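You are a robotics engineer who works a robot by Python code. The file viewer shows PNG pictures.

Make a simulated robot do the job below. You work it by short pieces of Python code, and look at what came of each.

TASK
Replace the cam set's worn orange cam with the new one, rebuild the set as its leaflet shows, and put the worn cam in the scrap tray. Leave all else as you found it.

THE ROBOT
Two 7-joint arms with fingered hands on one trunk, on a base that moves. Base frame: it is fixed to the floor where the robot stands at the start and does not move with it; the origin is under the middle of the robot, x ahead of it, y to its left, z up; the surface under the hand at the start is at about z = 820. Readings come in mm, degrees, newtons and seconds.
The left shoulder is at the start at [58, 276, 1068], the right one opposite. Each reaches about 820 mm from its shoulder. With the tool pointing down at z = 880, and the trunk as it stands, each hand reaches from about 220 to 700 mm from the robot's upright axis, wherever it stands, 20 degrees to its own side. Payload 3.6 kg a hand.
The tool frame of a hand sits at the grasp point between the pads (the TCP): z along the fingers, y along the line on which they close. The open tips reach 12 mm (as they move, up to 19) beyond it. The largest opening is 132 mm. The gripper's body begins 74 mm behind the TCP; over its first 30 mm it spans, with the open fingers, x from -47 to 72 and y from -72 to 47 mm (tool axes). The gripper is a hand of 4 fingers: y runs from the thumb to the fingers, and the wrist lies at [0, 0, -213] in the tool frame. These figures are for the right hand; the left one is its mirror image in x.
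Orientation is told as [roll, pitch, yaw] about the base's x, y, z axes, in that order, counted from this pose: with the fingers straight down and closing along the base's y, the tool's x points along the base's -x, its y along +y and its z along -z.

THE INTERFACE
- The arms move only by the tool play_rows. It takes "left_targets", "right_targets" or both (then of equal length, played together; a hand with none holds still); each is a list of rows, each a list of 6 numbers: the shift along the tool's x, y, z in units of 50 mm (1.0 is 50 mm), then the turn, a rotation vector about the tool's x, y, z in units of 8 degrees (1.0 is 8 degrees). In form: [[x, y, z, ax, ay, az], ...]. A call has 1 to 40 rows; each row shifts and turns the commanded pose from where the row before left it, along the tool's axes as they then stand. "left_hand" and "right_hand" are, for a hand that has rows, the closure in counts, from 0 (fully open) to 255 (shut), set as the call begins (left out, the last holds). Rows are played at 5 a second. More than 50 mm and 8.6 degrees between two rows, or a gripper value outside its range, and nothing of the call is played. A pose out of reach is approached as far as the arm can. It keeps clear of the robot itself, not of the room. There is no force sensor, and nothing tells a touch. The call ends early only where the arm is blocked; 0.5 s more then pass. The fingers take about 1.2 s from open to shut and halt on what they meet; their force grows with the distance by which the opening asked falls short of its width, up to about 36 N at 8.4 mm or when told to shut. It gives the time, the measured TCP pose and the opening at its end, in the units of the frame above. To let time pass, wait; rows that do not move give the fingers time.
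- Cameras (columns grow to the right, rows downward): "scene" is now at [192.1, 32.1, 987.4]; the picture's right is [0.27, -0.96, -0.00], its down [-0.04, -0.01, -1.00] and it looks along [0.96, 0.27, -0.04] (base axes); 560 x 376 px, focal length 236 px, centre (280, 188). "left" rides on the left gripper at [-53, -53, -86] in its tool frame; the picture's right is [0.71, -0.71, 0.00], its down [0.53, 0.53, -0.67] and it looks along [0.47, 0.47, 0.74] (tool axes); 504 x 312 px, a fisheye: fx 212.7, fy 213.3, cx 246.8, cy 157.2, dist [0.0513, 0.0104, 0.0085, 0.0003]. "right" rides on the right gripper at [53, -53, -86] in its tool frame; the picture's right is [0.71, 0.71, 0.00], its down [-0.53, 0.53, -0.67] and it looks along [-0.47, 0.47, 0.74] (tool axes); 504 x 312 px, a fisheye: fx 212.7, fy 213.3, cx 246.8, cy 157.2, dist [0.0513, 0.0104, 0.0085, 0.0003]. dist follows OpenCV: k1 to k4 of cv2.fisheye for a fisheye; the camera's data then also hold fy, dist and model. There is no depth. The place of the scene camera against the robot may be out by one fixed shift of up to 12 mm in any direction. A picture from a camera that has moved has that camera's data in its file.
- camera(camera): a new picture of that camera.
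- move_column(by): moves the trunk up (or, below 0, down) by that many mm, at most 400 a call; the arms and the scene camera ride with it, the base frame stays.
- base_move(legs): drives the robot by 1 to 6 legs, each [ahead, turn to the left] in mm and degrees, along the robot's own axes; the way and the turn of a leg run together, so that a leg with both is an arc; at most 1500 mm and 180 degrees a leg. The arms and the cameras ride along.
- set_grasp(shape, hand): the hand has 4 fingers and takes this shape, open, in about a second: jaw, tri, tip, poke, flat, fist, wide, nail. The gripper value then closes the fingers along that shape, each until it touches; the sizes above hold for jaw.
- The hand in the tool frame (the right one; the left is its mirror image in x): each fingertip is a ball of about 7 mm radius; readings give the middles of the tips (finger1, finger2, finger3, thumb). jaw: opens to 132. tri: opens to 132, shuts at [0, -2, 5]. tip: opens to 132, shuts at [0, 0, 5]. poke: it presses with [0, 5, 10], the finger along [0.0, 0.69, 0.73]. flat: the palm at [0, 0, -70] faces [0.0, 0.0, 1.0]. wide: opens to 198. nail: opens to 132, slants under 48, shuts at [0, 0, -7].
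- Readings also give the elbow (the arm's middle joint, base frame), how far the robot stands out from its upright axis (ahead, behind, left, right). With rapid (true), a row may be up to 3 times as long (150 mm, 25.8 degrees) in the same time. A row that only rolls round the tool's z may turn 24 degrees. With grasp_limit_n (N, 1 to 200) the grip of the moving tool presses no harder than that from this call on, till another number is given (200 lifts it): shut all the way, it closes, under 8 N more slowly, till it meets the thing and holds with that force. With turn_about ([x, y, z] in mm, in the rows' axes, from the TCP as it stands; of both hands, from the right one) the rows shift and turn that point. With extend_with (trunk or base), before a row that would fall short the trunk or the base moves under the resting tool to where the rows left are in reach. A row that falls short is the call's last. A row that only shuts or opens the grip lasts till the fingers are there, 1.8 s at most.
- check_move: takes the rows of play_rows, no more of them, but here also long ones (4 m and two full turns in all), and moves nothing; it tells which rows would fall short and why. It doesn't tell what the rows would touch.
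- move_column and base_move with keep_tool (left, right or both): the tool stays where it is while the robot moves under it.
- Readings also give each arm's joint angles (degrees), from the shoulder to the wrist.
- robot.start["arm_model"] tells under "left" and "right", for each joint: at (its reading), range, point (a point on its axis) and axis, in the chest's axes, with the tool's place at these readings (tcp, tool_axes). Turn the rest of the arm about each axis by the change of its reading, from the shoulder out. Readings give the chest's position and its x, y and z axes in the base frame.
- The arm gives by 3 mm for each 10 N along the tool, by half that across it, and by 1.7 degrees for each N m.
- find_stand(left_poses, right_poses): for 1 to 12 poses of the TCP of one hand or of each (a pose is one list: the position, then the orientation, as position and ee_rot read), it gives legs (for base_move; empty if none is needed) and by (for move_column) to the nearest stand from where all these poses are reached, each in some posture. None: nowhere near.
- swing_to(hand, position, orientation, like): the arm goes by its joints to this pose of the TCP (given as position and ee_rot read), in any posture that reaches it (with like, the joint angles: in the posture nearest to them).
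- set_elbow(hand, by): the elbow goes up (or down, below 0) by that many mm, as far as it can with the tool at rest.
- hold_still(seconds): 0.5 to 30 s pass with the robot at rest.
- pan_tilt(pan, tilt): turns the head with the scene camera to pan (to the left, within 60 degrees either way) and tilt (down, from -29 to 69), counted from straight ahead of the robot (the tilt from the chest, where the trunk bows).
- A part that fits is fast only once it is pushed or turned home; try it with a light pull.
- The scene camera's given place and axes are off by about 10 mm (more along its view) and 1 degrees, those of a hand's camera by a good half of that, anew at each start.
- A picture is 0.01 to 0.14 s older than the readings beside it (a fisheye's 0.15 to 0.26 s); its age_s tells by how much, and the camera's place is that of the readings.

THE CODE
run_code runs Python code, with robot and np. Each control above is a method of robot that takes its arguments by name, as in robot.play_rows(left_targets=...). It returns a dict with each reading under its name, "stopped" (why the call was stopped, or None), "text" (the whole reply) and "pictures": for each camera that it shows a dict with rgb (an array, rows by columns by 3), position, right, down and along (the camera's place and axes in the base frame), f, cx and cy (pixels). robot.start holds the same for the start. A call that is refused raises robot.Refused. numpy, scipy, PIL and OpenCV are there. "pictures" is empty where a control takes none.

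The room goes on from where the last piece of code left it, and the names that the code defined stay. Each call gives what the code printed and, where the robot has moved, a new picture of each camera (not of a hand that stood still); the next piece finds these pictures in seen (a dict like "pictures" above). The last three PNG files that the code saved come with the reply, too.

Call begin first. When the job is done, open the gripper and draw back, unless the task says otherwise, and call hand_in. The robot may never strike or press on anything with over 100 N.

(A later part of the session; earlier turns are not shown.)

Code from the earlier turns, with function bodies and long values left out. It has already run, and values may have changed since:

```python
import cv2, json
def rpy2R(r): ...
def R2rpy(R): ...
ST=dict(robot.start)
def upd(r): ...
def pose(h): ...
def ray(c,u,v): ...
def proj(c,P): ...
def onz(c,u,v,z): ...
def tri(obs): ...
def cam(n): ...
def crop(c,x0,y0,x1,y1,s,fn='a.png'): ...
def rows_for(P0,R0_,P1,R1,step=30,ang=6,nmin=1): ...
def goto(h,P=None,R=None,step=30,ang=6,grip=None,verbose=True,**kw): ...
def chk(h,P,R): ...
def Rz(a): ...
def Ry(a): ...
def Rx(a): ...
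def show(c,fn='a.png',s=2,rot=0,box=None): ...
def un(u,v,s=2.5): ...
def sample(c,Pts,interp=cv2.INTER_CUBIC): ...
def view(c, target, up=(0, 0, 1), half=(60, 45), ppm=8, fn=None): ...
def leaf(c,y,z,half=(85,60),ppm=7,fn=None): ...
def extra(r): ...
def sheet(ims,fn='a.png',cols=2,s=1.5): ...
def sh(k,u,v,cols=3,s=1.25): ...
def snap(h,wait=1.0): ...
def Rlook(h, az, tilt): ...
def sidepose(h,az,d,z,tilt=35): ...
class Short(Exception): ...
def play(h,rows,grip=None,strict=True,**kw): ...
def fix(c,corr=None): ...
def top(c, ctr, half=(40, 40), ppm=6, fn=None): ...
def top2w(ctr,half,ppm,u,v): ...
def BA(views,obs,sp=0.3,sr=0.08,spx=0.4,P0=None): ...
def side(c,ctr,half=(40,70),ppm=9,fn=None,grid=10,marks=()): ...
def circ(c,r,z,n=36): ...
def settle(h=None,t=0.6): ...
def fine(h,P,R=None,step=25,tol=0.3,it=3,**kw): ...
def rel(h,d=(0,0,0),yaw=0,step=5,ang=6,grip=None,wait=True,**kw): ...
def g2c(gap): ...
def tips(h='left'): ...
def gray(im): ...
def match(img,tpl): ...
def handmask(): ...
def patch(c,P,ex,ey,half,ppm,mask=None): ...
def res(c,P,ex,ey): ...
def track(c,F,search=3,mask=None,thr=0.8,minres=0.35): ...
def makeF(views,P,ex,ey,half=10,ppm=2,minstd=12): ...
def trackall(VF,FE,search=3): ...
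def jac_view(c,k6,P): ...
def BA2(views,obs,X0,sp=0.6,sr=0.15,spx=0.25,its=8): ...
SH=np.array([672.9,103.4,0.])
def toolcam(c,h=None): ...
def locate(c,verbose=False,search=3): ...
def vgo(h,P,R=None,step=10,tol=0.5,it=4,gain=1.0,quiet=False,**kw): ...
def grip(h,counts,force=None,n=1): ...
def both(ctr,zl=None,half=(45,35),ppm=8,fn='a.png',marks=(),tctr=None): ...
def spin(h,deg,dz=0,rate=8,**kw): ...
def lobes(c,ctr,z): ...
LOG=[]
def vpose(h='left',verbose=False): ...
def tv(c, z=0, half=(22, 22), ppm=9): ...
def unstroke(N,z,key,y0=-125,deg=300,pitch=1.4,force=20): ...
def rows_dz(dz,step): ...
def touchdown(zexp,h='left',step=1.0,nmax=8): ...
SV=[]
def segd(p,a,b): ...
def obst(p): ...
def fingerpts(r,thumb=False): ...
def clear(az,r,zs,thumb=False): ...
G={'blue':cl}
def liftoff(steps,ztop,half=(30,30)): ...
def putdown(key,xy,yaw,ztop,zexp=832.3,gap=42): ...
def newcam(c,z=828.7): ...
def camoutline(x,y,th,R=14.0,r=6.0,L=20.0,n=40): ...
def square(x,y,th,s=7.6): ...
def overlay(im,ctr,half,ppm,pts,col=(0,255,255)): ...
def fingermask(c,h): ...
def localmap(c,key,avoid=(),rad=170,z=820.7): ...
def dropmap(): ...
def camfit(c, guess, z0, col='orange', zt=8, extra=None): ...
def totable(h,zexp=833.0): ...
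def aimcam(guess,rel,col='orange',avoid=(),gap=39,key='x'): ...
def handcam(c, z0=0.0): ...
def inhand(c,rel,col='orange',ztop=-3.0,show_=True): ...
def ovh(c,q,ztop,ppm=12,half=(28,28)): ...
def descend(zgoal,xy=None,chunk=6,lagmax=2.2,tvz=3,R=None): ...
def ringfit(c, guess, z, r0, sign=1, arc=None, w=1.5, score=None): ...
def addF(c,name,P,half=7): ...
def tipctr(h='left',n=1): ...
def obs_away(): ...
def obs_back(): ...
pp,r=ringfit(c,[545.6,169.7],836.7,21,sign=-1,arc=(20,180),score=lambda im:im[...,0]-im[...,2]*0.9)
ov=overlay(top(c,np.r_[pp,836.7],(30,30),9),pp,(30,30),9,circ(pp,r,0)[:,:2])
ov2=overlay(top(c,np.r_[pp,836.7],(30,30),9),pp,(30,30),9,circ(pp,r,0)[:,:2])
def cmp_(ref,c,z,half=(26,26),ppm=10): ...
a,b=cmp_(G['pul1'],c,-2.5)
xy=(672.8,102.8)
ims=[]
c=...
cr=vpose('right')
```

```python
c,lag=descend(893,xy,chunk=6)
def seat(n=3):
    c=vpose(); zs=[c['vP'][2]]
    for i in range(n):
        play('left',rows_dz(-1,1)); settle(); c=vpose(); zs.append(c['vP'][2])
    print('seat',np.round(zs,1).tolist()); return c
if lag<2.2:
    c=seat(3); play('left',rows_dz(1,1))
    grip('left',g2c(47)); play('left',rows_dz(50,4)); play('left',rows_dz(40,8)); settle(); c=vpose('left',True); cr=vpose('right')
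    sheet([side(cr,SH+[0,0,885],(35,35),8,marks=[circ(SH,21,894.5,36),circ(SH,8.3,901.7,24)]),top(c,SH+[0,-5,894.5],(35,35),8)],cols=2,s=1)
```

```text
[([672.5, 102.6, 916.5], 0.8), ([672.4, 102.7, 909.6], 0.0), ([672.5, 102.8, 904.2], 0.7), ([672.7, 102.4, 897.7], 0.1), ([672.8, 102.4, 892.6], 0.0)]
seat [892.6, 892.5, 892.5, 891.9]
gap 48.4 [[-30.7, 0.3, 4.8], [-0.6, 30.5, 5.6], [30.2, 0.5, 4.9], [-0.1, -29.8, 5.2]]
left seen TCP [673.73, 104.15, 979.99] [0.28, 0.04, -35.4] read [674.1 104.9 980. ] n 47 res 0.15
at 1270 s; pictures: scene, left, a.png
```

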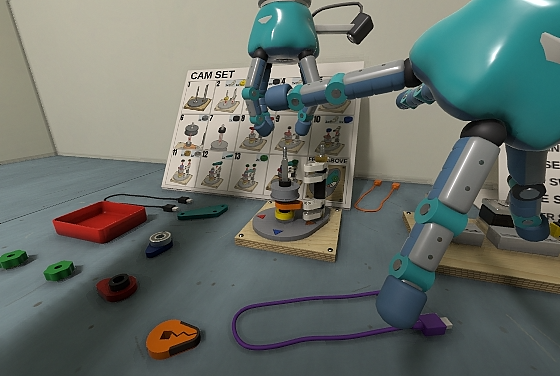

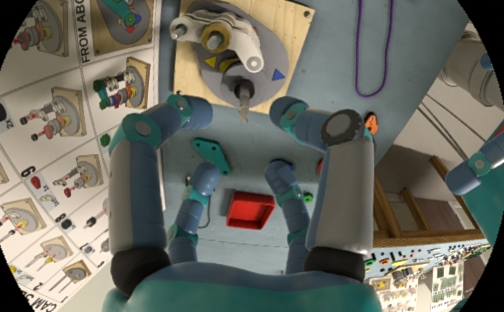

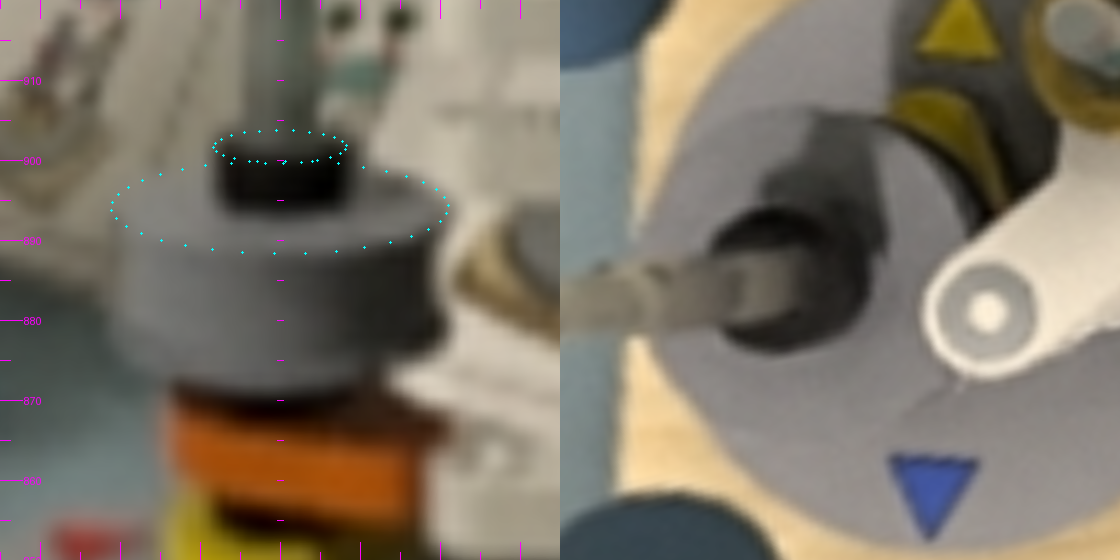

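```python
obs_away()
goto('left',[540,235,980],[0,0,-38],step=25,verbose=False)
AV=[(470,165,45),(514,244,45),(594,260,50),(520,330,30),(520,410,30),(700,260,60)]
p,c,ov=aimcam([514,244,87],125,col='red',avoid=AV)
sheet([ov,tv(c,11,(35,35),8)],s=1)
```

```text
left seen TCP [514.06, 244.74, 860.86] [-0.05, -0.03, -38.13] read [514.6 245.4 861.2] n 2 res 0.17
camfit [513.71, 242.4, 93.47] grow 0.09 n 114 rms 0.23
local features 0
left vgo [515.1 243.1 850.4] [  0.   -0.3 -31.4] err [1.4 0.7 0.4] n 0 gap 64.5 it 2
camfit [515.08, 243.55, 92.04] grow 0.16 n 111 rms 0.18
left vgo [513.7 242.7 840.1] [ -0.    0.  -32.9] err [-1.3 -0.8  0.1] n 1 gap 38.1 it 3
at 1286 s; pictures: scene, right, left, a.png
```

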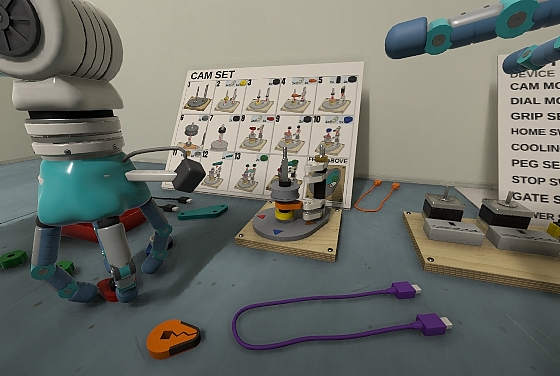

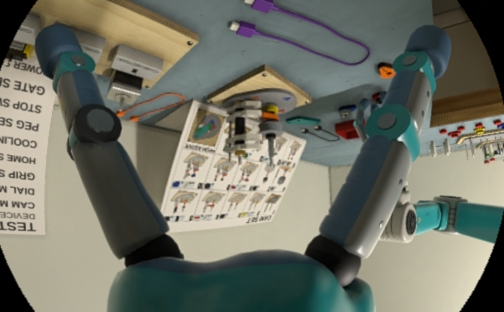

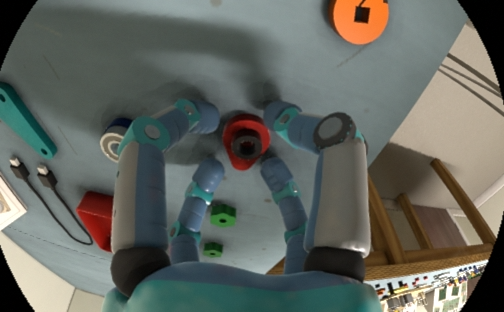

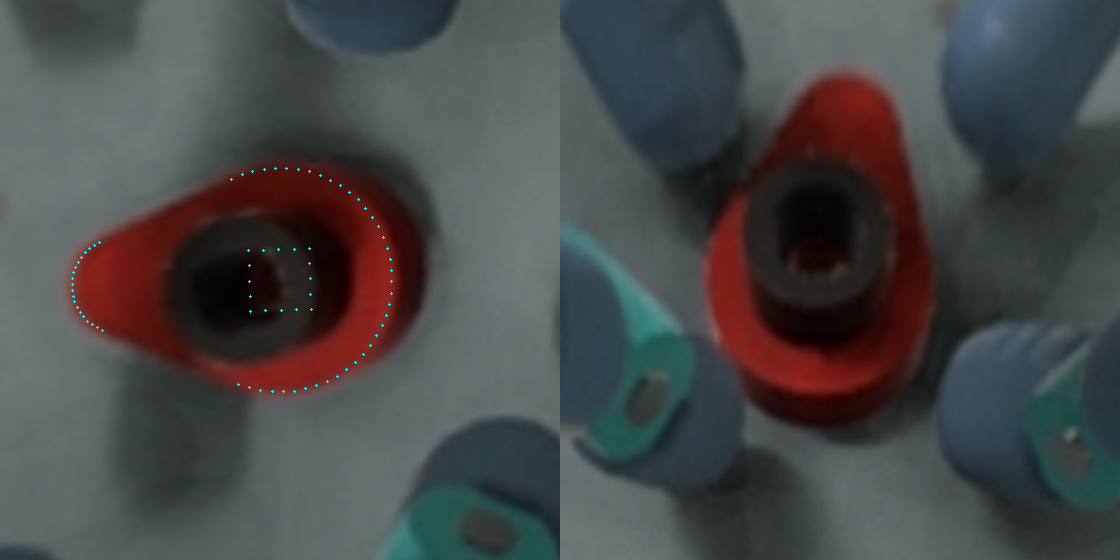

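```python
FM=[8.2,1]
def fingermask(c,h):
    tc=toolcam(c,h); m=np.zeros((312,504),np.uint8)
    for i,t in enumerate(np.array(ST[h+'_fingertips'])):
        r=np.hypot(*t[:2]); u=t[:2]/r
        for q in fingerpts(r,i==3):
            p=np.r_[u*q[0],5-q[1]]; d=np.linalg.norm(p-tc['position']); uv=proj(tc,p)
            cv2.circle(m,(int(round(uv[0])),int(round(uv[1]))),int(215*FM[0]/d)+FM[1],1,-1)
    m[250:,90:395]=1; yy,xx=np.mgrid[:312,:504]; m[np.hypot(xx-246.8,yy-157.2)>248]=1
    return m
def centre(p,rel,col,z,it=4,tol=0.5,shift=(0,0)):
    for i in range(it+1):
        c=vpose(); zz=(c['vP'][2]+c['tcp'][2])/2; c=dict(c); c['position']=c['position']+[0,0,zz-c['vP'][2]]
        p=camfit(c,p,820.7,col); e=np.r_[p[:2]+shift-c['vP'][:2],z-zz]; print('  off',e)
        if (np.linalg.norm(e[:2])<tol and abs(e[2])<1.2) or i==it: break
        play('left',rows_for(c['vP'],c['vR'],c['vP']+0.8*e,rpy2R([0,0,p[2]-rel]),3,4)); settle()
    return p,c
p,c=centre([512,243,92],125,'red',838)
sheet([overlay(top(c,[p[0],p[1],828.7],(35,35),8),[p[0],p[1]],(35,35),8,np.vstack([camoutline(*p),square(*p)])),tv(c,9.3,(35,35),8)],s=1)
```

```text
camfit [510.98, 242.42, 92.05] grow 0.14 n 98 rms 0.25
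  off [-2.7 -0.3 -2.1]
camfit [513.3, 243.42, 92.4] grow 0.22 n 93 rms 0.26
  off [-0.8 -0.1 -1.8]
camfit [513.06, 241.57, 92.65] grow 0.19 n 78 rms 0.25
  off [-0.3  0.1  0.4]
at 1289 s; pictures: scene, left, a.png
```

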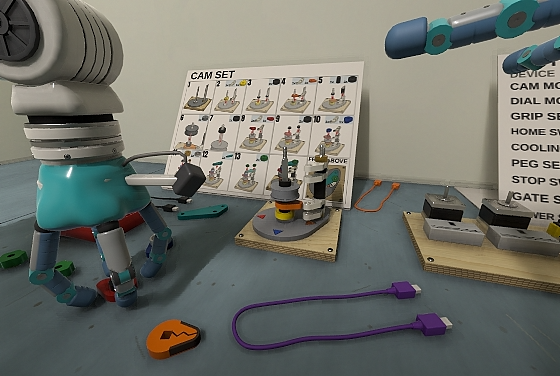

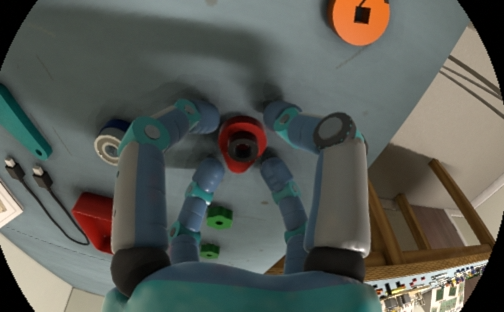

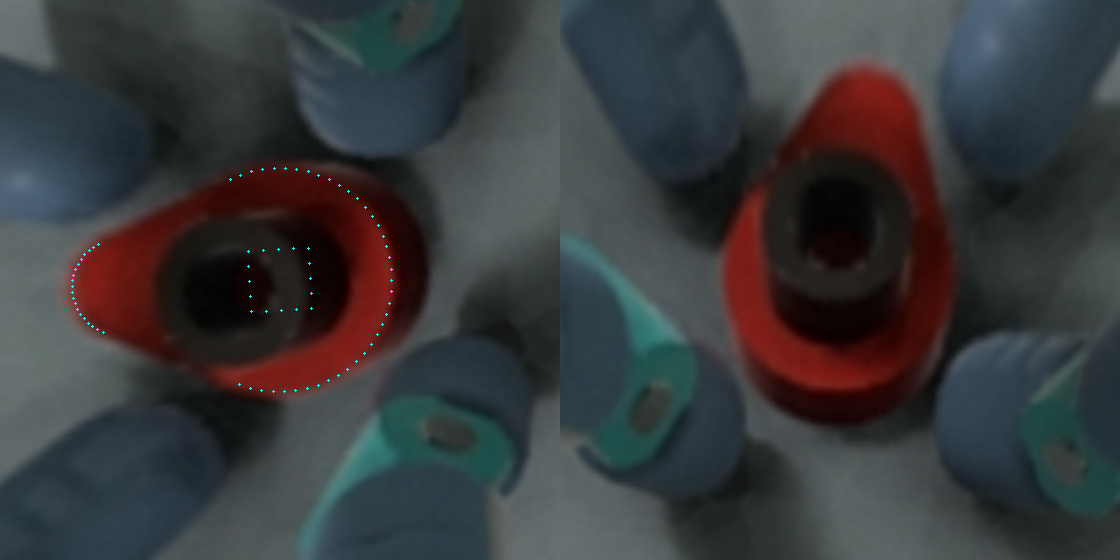

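```python
def pickflat(c,force=15,over=1.6):
    zz=(c['vP'][2]+c['tcp'][2])/2
    play('left',rows_dz(-(zz-833+over),1)); settle(); a=vpose(); print('down',a['vP'],a['tcp'])
    grip('left',255,force); b=vpose()
    play('left',rows_dz(12,1)); settle(); c=vpose(); print(c['vP'],ST['left_fingertips']); dropmap()
    return a,b,c
a,b,c=pickflat(c)
sheet([tv(k,3,(30,30),8) for k in(a,c,G['red1'])],cols=3,s=1)
```

```text
down [513.5 243.2 833.1] [513.9 242.4 832.5]
gap 25.4 [[-17.1, -0.1, 4.0], [0.0, 21.6, 5.3], [19.1, 0.5, 4.6], [0.3, -17.5, 5.6]]
[513.2 242.3 842.8] [[-18.6, 0.3, 5.0], [0.0, 21.6, 5.3], [19.1, 0.5, 4.6], [0.0, -17.4, 5.0]]
at 1298 s; pictures: scene, left, a.png
```

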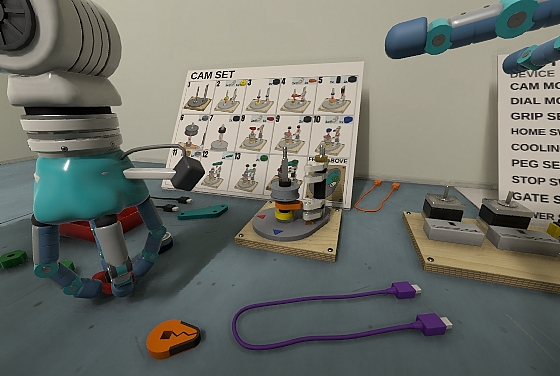

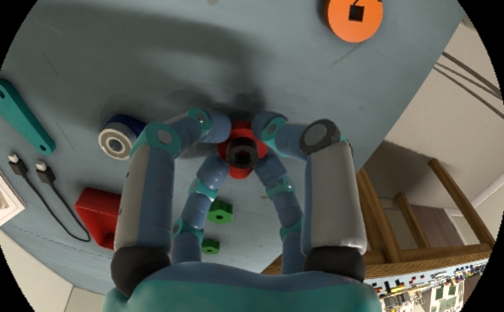

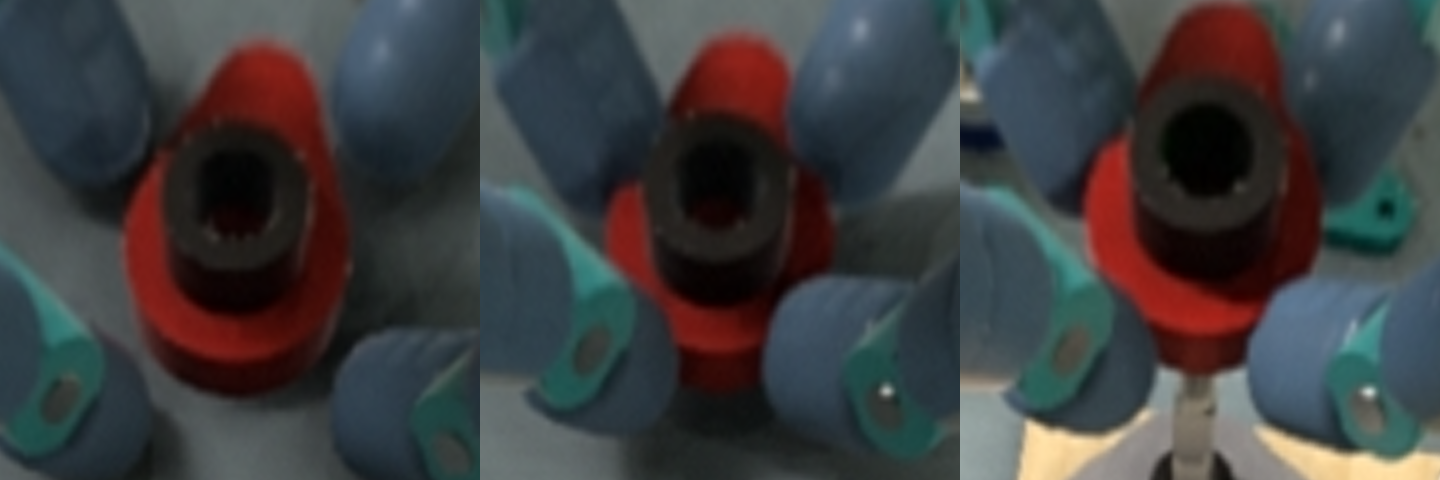

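```python
play('left',rows_dz(50,8))
goto('left',[545,225,985],[0,0,-38],step=12,verbose=False)
goto('left',SH+[0,0,985],[0,0,-42],step=12,verbose=False)
obs_back()
c=vgo('left',SH+[0,0,968],[0,0,-42],step=5,it=2); cr=vpose('right')
def inhand(c,guess,ztop,col):
    return camfit(handcam(c),guess,ztop-8,col)
try: q=inhand(c,[0,0,128],-3.5,'red')
except Exception as e: q=[0,0,128]; print(e)
sheet([ovh(c,q,-3.5,ppm=10,half=(30,30)),side(cr,SH+[0,0,960],(30,30),10),ovh(G['red1'],[0,0,126.4],-1,ppm=10,half=(30,30))],cols=3,s=1)
```

```text
left vgo [672.7 103.5 968. ] [  0.3   0.  -42.5] err [-0.2  0.1 -0. ] n 48 gap 25.1 it 2
camfit [-0.23, 0.98, 129.81] grow -0.09 n 46 rms 0.14
at 1313 s; pictures: scene, right, left, a.png
```

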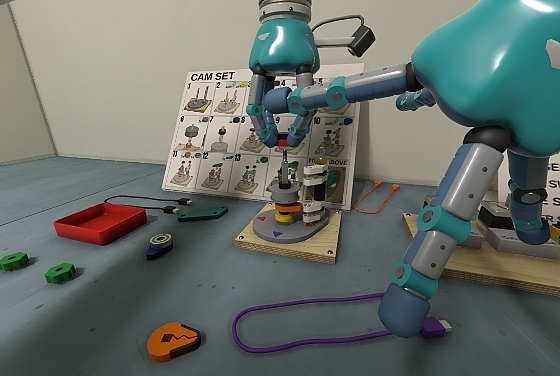

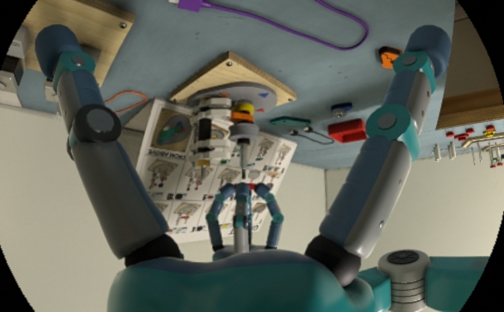

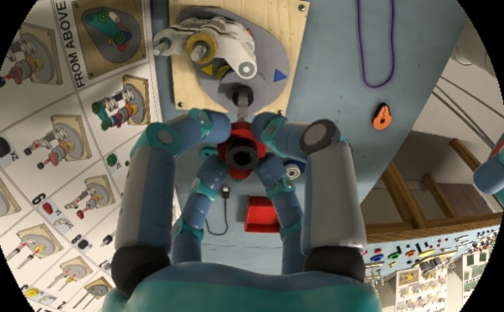

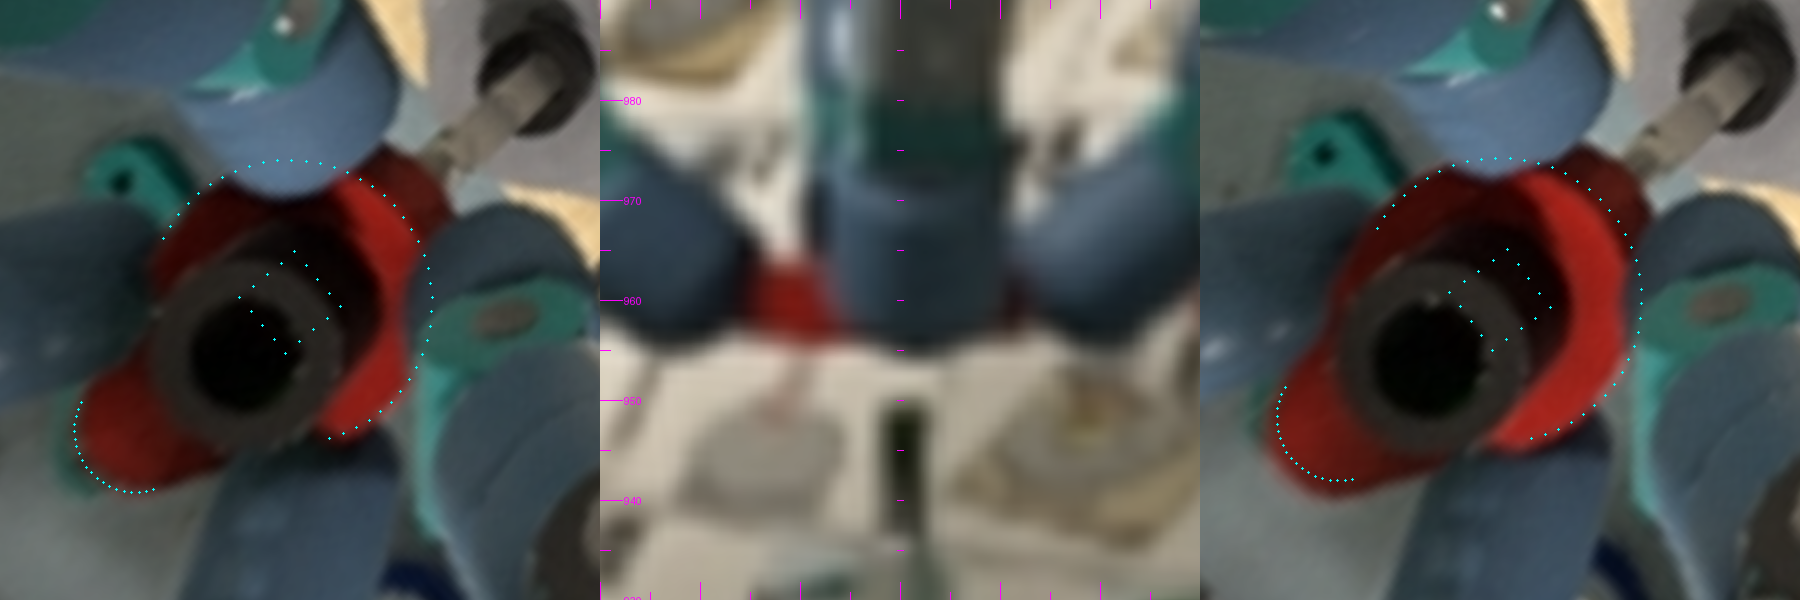

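```python
xy=(672.7,102.4)
c=vgo('left',np.r_[xy,964.5],[0,0,-43.3],step=3,it=4,tol=0.4)
ims=[]
for zg,ch in((949,4),(940,2.5),(928,3)):
    c,lag=descend(zg,xy,chunk=ch); ims.append(tv(c,3.8,(28,28),8))
    if lag>2.2: break
cr=vpose('right'); ims.append(side(cr,SH+[0,0,c['vP'][2]],(28,28),8)); sheet(ims,cols=4,s=1); print(R2rpy(c['vR']))
```

```text
left vgo [672.6 102.2 965. ] [  0.2   0.1 -43.5] err [-0.1 -0.2  0.5] n 47 gap 25.0 it 3
[([672.3, 102.2, 960.0], 0.0), ([671.8, 102.8, 956.6], 0.5), ([671.9, 102.0, 952.5], 0.5), ([672.3, 102.6, 948.5], 0.0)]
[([672.8, 102.4, 945.9], 0.0), ([672.7, 102.2, 943.8], 0.4), ([673.2, 102.1, 940.9], 0.0), ([672.9, 102.3, 940.6], 0.6), ([672.5, 102.4, 940.1], 0.6)]
[([672.5, 102.4, 938.2], 1.2), ([672.5, 102.2, 934.3], 0.2), ([672.5, 102.3, 931.3], 0.3), ([672.7, 102.2, 927.9], 0.0)]
[  0.    0.1 -43.5]
at 1345 s; pictures: scene, left, a.png
```

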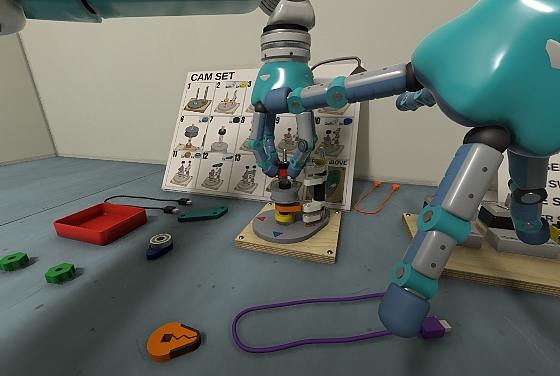

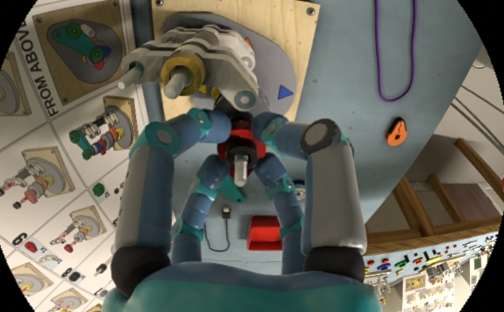

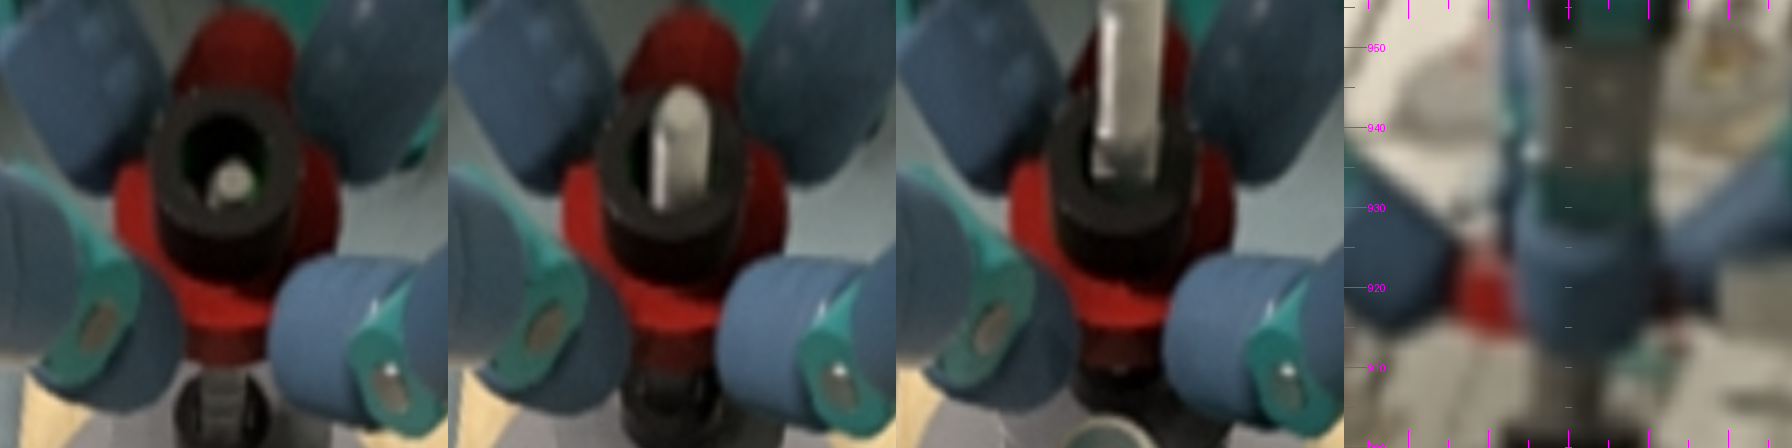

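```python
c,lag=descend(914.5,xy,chunk=5)
if lag<2.2:
    c=seat(2); play('left',rows_dz(0.7,1))
    grip('left',g2c(35)); play('left',rows_dz(9,1.5)); spin('left',3,rate=3); play('left',rows_dz(30,4)); play('left',rows_dz(30,8)); settle(); c=vpose('left',True); cr=vpose('right')
    sheet([side(cr,SH+[0,0,895],(35,35),8,marks=[circ(SH,14,909.7,36),circ(SH,8.3,917,24)]),top(c,SH+[0,5,909.7],(35,35),8)],cols=2,s=1)
```

```text
[([673.0, 102.2, 922.7], 0.0), ([672.5, 102.5, 918.7], 1.0), ([672.5, 101.8, 915.0], 1.5), ([672.4, 102.2, 914.9], 1.9)]
seat [914.9, 914.7, 914.5]
gap 35.1 [[-24.3, 0.0, 5.2], [0.1, 23.6, 4.8], [23.4, 0.2, 5.3], [-0.8, -23.9, 4.7]]
left seen TCP [673.64, 102.69, 982.41] [0.08, 0.11, -40.48] read [674.8 103.8 982. ] n 51 res 0.15
at 1365 s; pictures: scene, left, a.png
```

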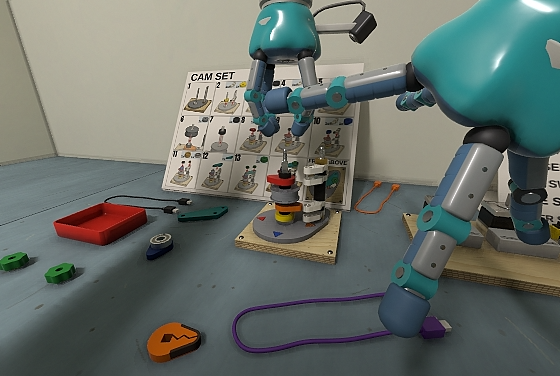

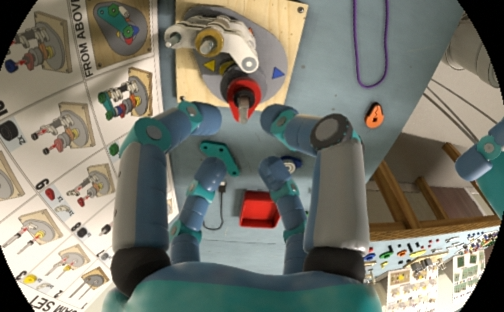

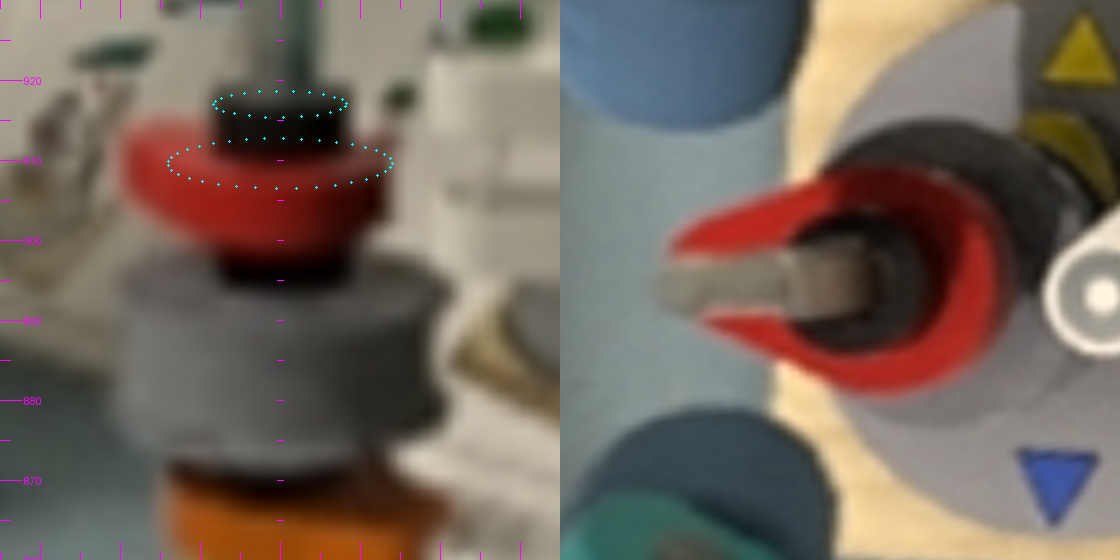

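```python
obs_away()
goto('left',[600,245,980],[0,0,-41],step=25,verbose=False)
AV=[(470,165,45),(594,260,45),(520,330,30),(520,410,30),(700,260,60)]
h='left'; goto(h,[594,260,930],[0,0,-41],step=20,grip=g2c(64),verbose=False)
goto(h,[594,260,862],[0,0,-41],step=12,verbose=False); settle()
c=vpose(h,True)
im=top(c,[594,260,828.7],(35,35),9); im2=top(c,[594,260,836.7],(35,35),9)
try:
    p=camfit(c,[594,260,178],820.7,'blue'); im=overlay(im,[594,260],(35,35),9,camoutline(*p))
except Exception as e: print(e)
sheet([im,im2],s=1); BLc=c
```

```text
left seen TCP [592.6, 259.19, 860.72] [0.07, 0.08, -41.11] read [592.9 258.8 862.4] n 11 res 0.18
camfit [594.53, 259.86, 185.1] grow 0.15 n 71 rms 0.09
at 1373 s; pictures: scene, right, left, a.png
```

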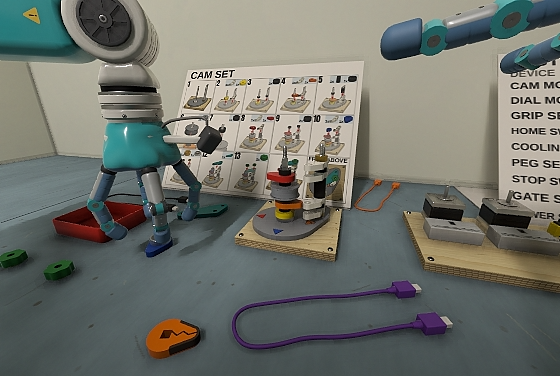

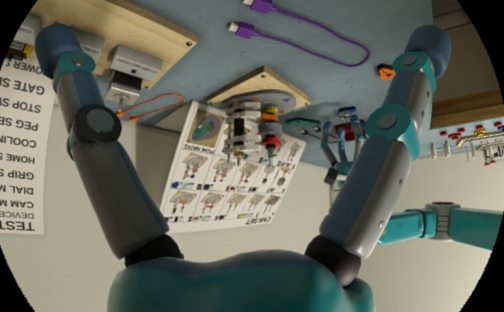

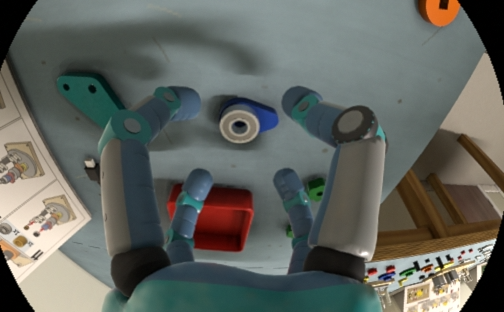

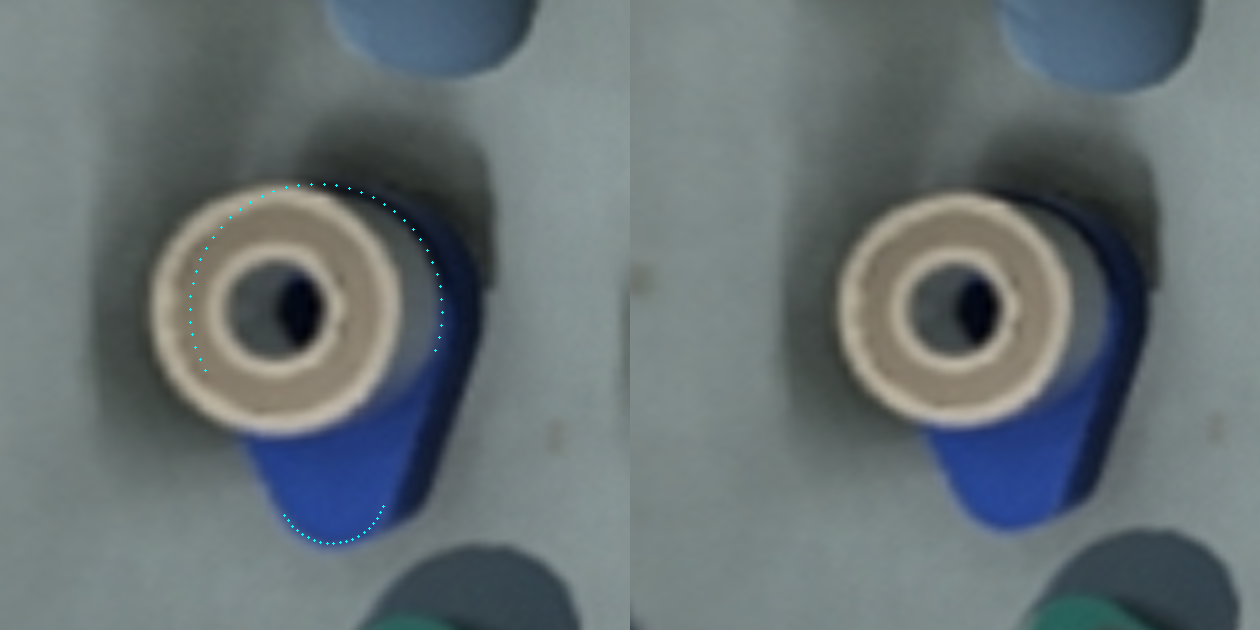

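```python
addF(BLc,'b',[594.4,258.9,836.7],9); addF(BLc,'n',[571,258,828.7],5)
tb=np.array([594.5,259.4])
c=vgo('left',np.r_[tb,848],[0,0,184-216],step=5,it=2,grip=g2c(40))
c=vgo('left',np.r_[tb,838],[0,0,184-216],step=4,it=3,tol=0.4)
pre=c
a,b,c=pickflat(c)
sheet([tv(k,-4,(30,30),7) for k in(a,b,c,G['blue1'])],cols=4,s=1)
```

```text
left vgo [594.4 258.7 848.8] [ -0.1   0.3 -32. ] err [-0.1 -0.7  0.8] n 6 gap 38.8 it 2
left vgo [595.  258.9 837.8] [ -0.2   0.5 -31.9] err [ 0.5 -0.5 -0.2] n 7 gap 38.8 it 3
down [594.3 259.  833.1] [595.4 260.1 832.5]
gap 28.0 [[-19.1, 0.7, 4.4], [0.4, 17.8, 4.5], [19.5, -0.3, 5.1], [0.6, -19.7, 4.6]]
[596.2 259.6 841.5] [[-19.2, -0.4, 4.2], [0.5, 18.7, 3.9], [19.5, -0.3, 5.1], [0.6, -19.7, 4.6]]
at 1389 s; pictures: scene, left, a.png
```

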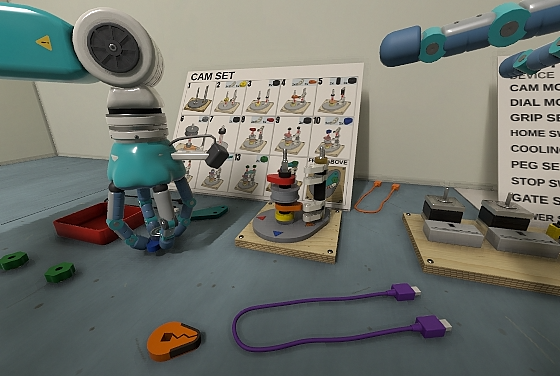

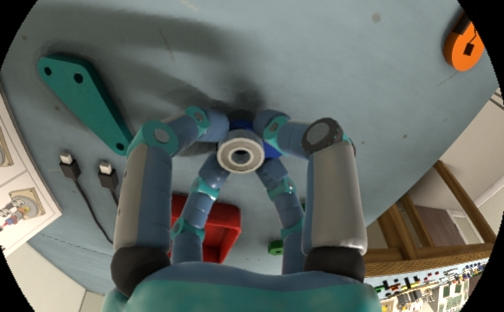

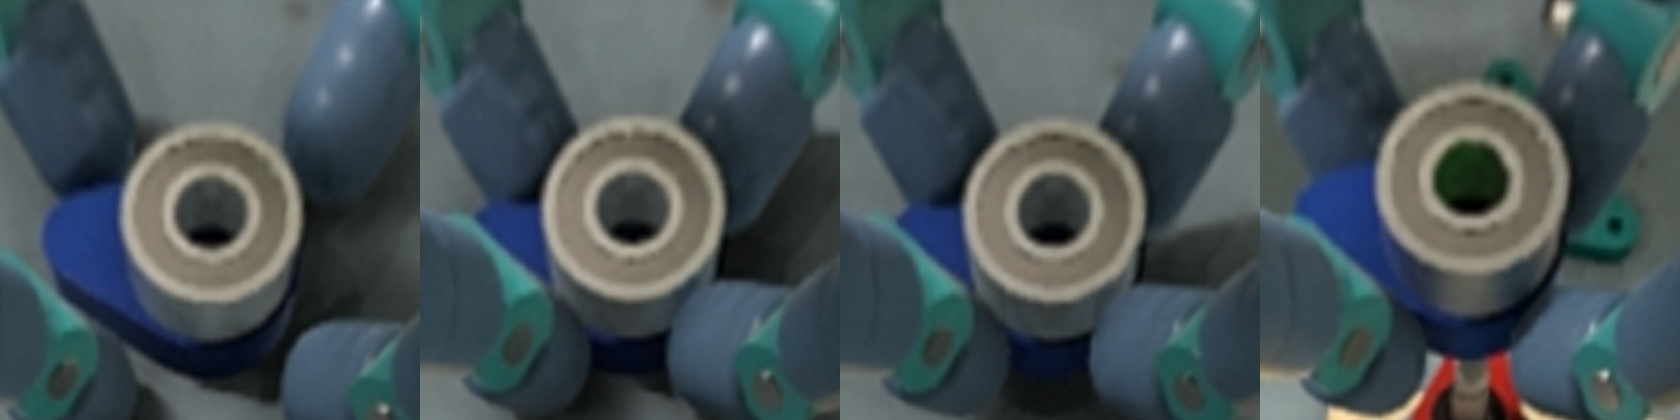

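```python
a=c; upd(robot.hold_still(seconds=5)); play('left',rows_dz(6,6)+rows_dz(-4,4)); settle(); b=vpose()
A_=tv(a,4,(30,30),6).astype(np.float32); B_=tv(b,4,(30,30),6).astype(np.float32)
d1=np.array(match(B_[230:330,140:220],A_[245:300,155:205]))/[6,6,1]; print('cam edge shift',d1, 'offset should be 0,-1.25')
sheet([tv(a,4,(30,30),10),tv(b,4,(30,30),10)],s=1)
```

```text
cam edge shift [ 0.3 -1.3  1. ] offset should be 0,-1.25
at 1396 s; pictures: scene, a.png
```

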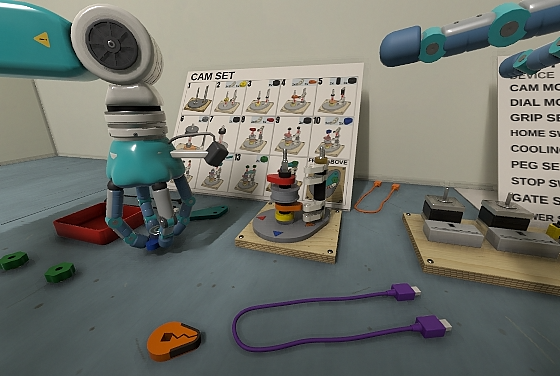

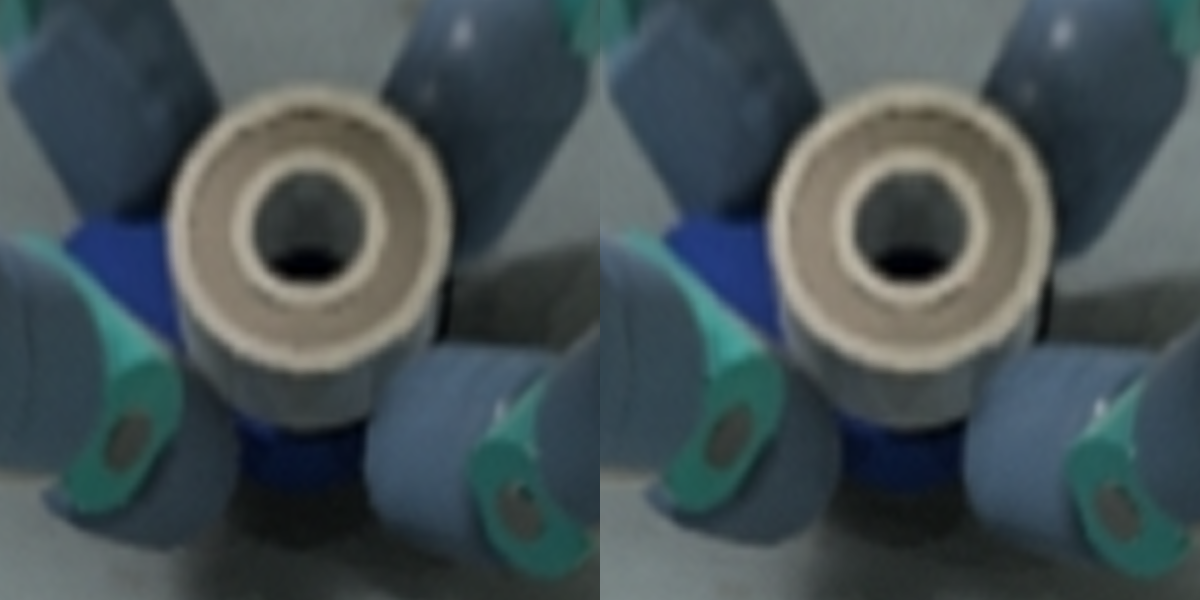

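```python
play('left',rows_dz(50,8))
goto('left',[600,245,985],[0,0,-40],step=12,verbose=False)
goto('left',SH+[0,0,985],[0,0,-46],step=12,verbose=False)
obs_back()
c=vgo('left',SH+[0,0,968],[0,0,-46],step=5,it=2); cr=vpose('right')
def full(q,R=14.2,r=6.2):
    o=camoutline(*q,R=R,r=r,n=60); return np.vstack([o[:30:2],np.linspace(o[29],o[30],12),o[30::2],np.linspace(o[-1],o[0],12)])
def ovf(c,q,ztop,ppm=14,half=(24,24),ctr=(-4,-4)):
    hc=handcam(c); ctr=[ctr[0],ctr[1],ztop]; return overlay(top(hc,ctr,half,ppm),ctr,half,ppm,full(q))
pb,rb=ringfit(handcam(c),[0,0],4.2,5.4,sign=1)
pb0,rb0=ringfit(handcam(G['blue1']),[0,0],7.5,5.4,sign=1)
sheet([ovf(c,[pb[0],pb[1],222],-3.8),side(cr,SH+[0,0,960],(30,24),14),ovf(G['blue1'],[pb0[0],pb0[1],217.7],-0.5)],cols=3,s=0.75)
```

```text
left vgo [673.2 103.1 967.6] [ -0.1   0.  -45.7] err [ 0.3 -0.3 -0.4] n 43 gap 27.5 it 2
ring [0.7, 0.63] r 5.14 n 60 rms 0.06
ring [-0.78, 0.84] r 5.14 n 60 rms 0.09
at 1410 s; pictures: scene, right, left, a.png
```

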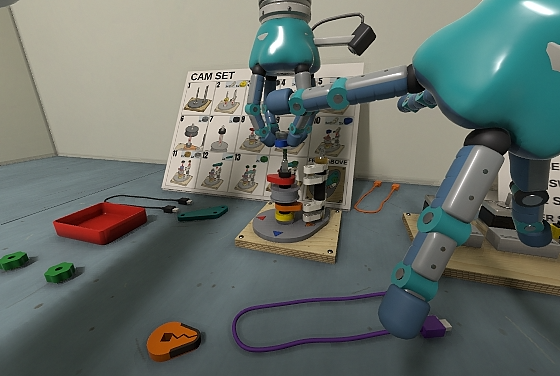

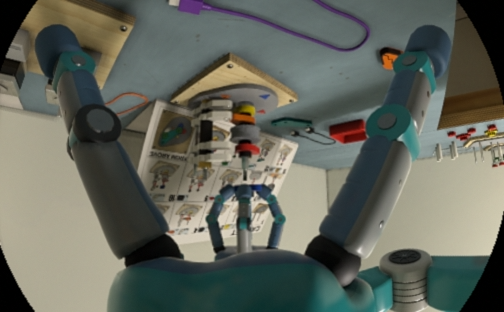

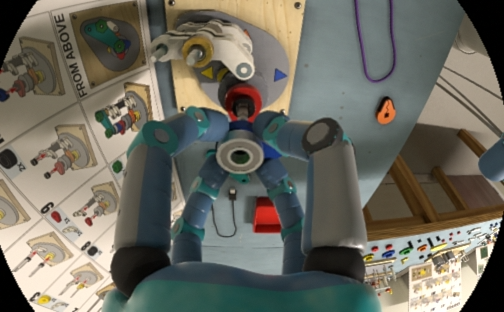

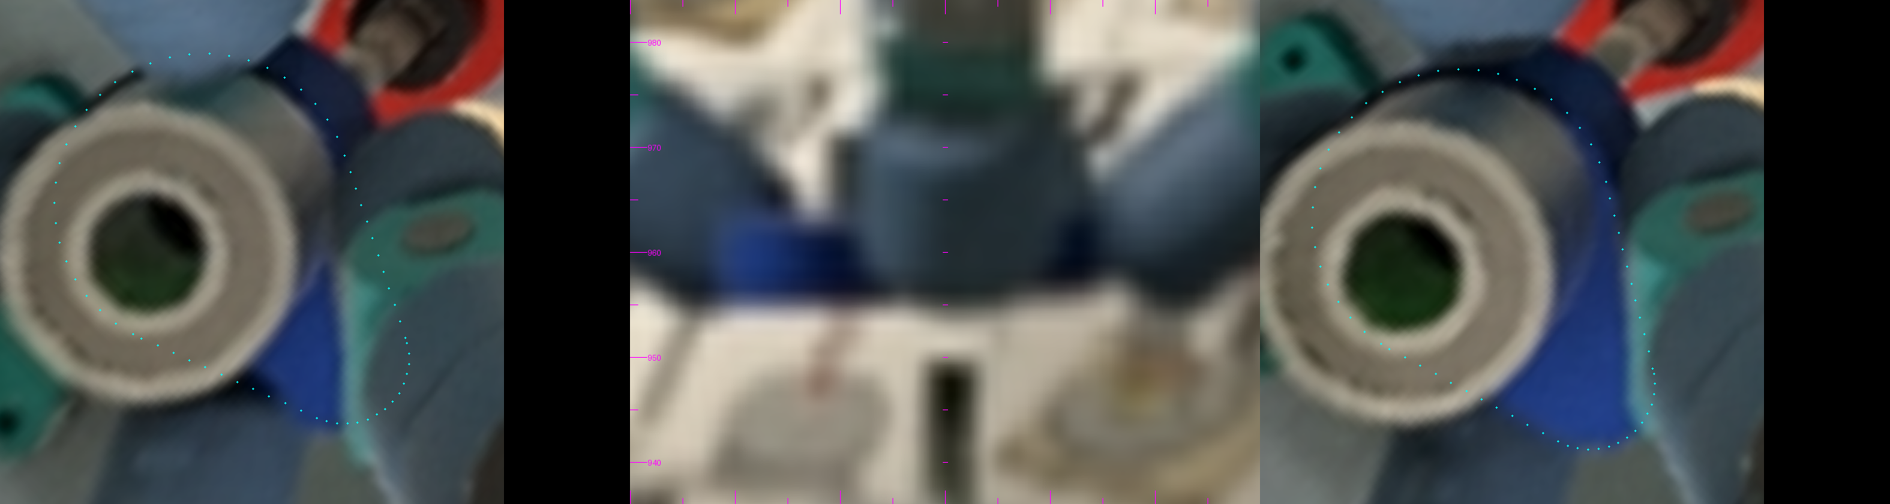

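```python
xy=(672.3,102.9)
c=vgo('left',np.r_[xy,965],[0,0,-43.0],step=3,it=4,tol=0.4)
ims=[]
for zg,ch in((949,4),(941,2),(931,2.5)):
    c,lag=descend(zg,xy,chunk=ch); ims.append(tv(c,-3.4,(28,28),8))
    if lag>2.2: break
cr=vpose('right'); ims.append(side(cr,SH+[0,0,c['vP'][2]],(28,28),8)); sheet(ims,cols=4,s=1); print(R2rpy(c['vR']))
```

```text
left vgo [672.5 103.  965.2] [ -0.2   0.1 -43.1] err [0.2 0.1 0.2] n 43 gap 27.7 it 2
[([671.7, 102.6, 961.3], 0.1), ([672.2, 103.4, 957.4], 0.2), ([671.9, 103.5, 953.5], 0.3), ([672.9, 103.2, 949.5], 0.3), ([672.9, 103.2, 949.6], 0.9), ([672.0, 102.3, 948.4], 0.3)]
[([671.6, 103.0, 946.1], 0.0), ([671.8, 103.2, 944.7], 0.6), ([671.8, 103.3, 943.2], 1.1), ([671.8, 102.9, 940.5], 0.4)]
[([671.9, 103.0, 938.5], 0.5), ([671.8, 102.8, 935.8], 0.2), ([672.5, 102.6, 933.4], 0.4), ([672.5, 102.6, 930.5], 0.0)]
[ -0.2   0.1 -43.1]
at 1438 s; pictures: scene, left, a.png
```

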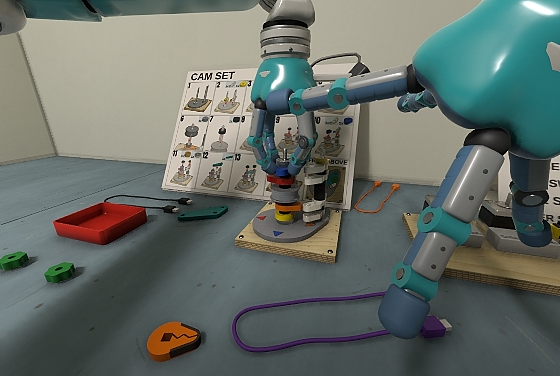

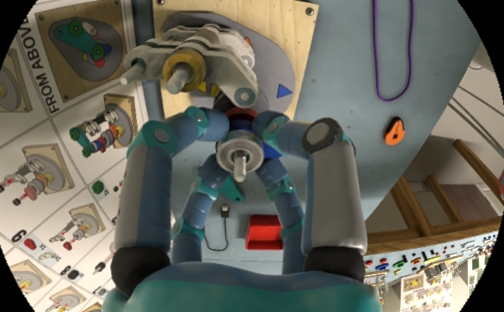

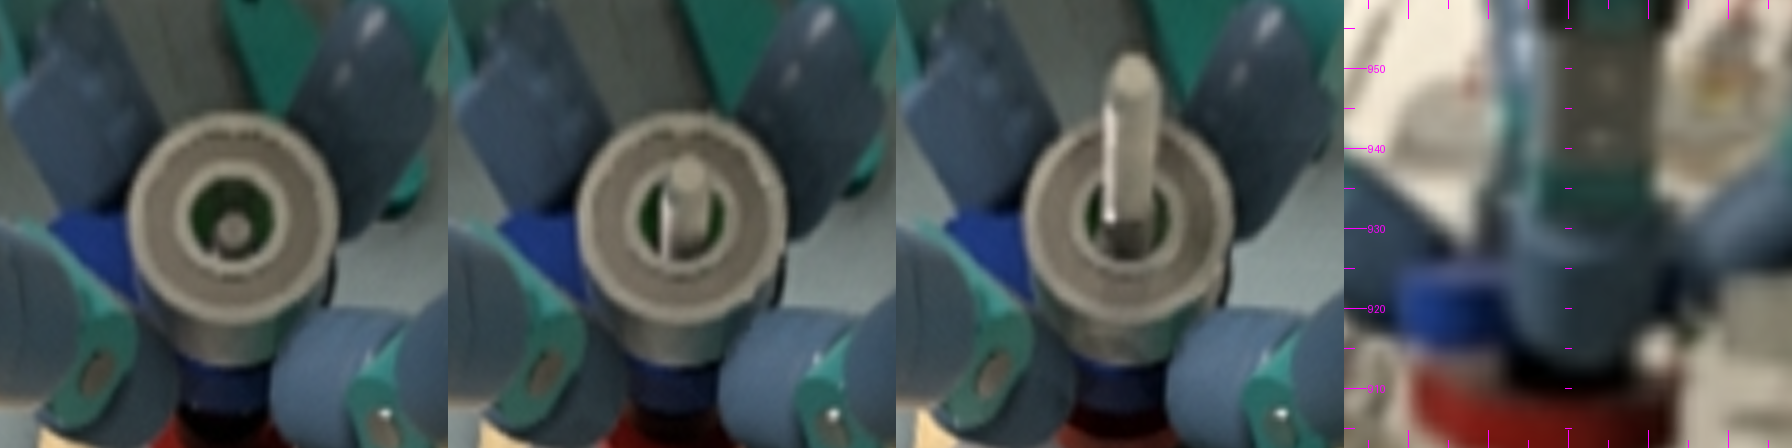

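```python
c=seat(2); play('left',rows_dz(0.7,1))
grip('left',g2c(39)); play('left',rows_dz(12,2)); play('left',rows_dz(45,6)); settle()
goto('left',[660,105,985],[0,0,-120],grip=0,verbose=False); settle(); c=vpose('left',True); cr=vpose('right')
rs=[k for k in LOG if k['h']=='right']; i0=[i for i,k in enumerate(LOG) if k is SV[2]][0]; ref=LOG[i0+1]
sheet([side(ref,SH+[8,-8,898],(42,58),7),side(cr,SH+[8,-8,898],(42,58),7)],cols=2,s=1)
sheet([top(SV[2],[688,82,925],(50,50),6),top(c,[688,82,925],(50,50),6)],cols=2,s=1,fn='b.png')
```

```text
seat [930.5, 930.5, 930.1]
gap 39.5 [[-26.3, -0.1, 4.6], [0.1, 26.4, 4.9], [26.6, -0.2, 4.8], [0.2, -26.3, 5.0]]
left seen TCP [658.64, 104.86, 986.38] [-0.19, -0.12, -119.92] read [659.5 104.5 986.5] n 39 res 0.15
at 1453 s; pictures: scene, left, a.png, b.png
```

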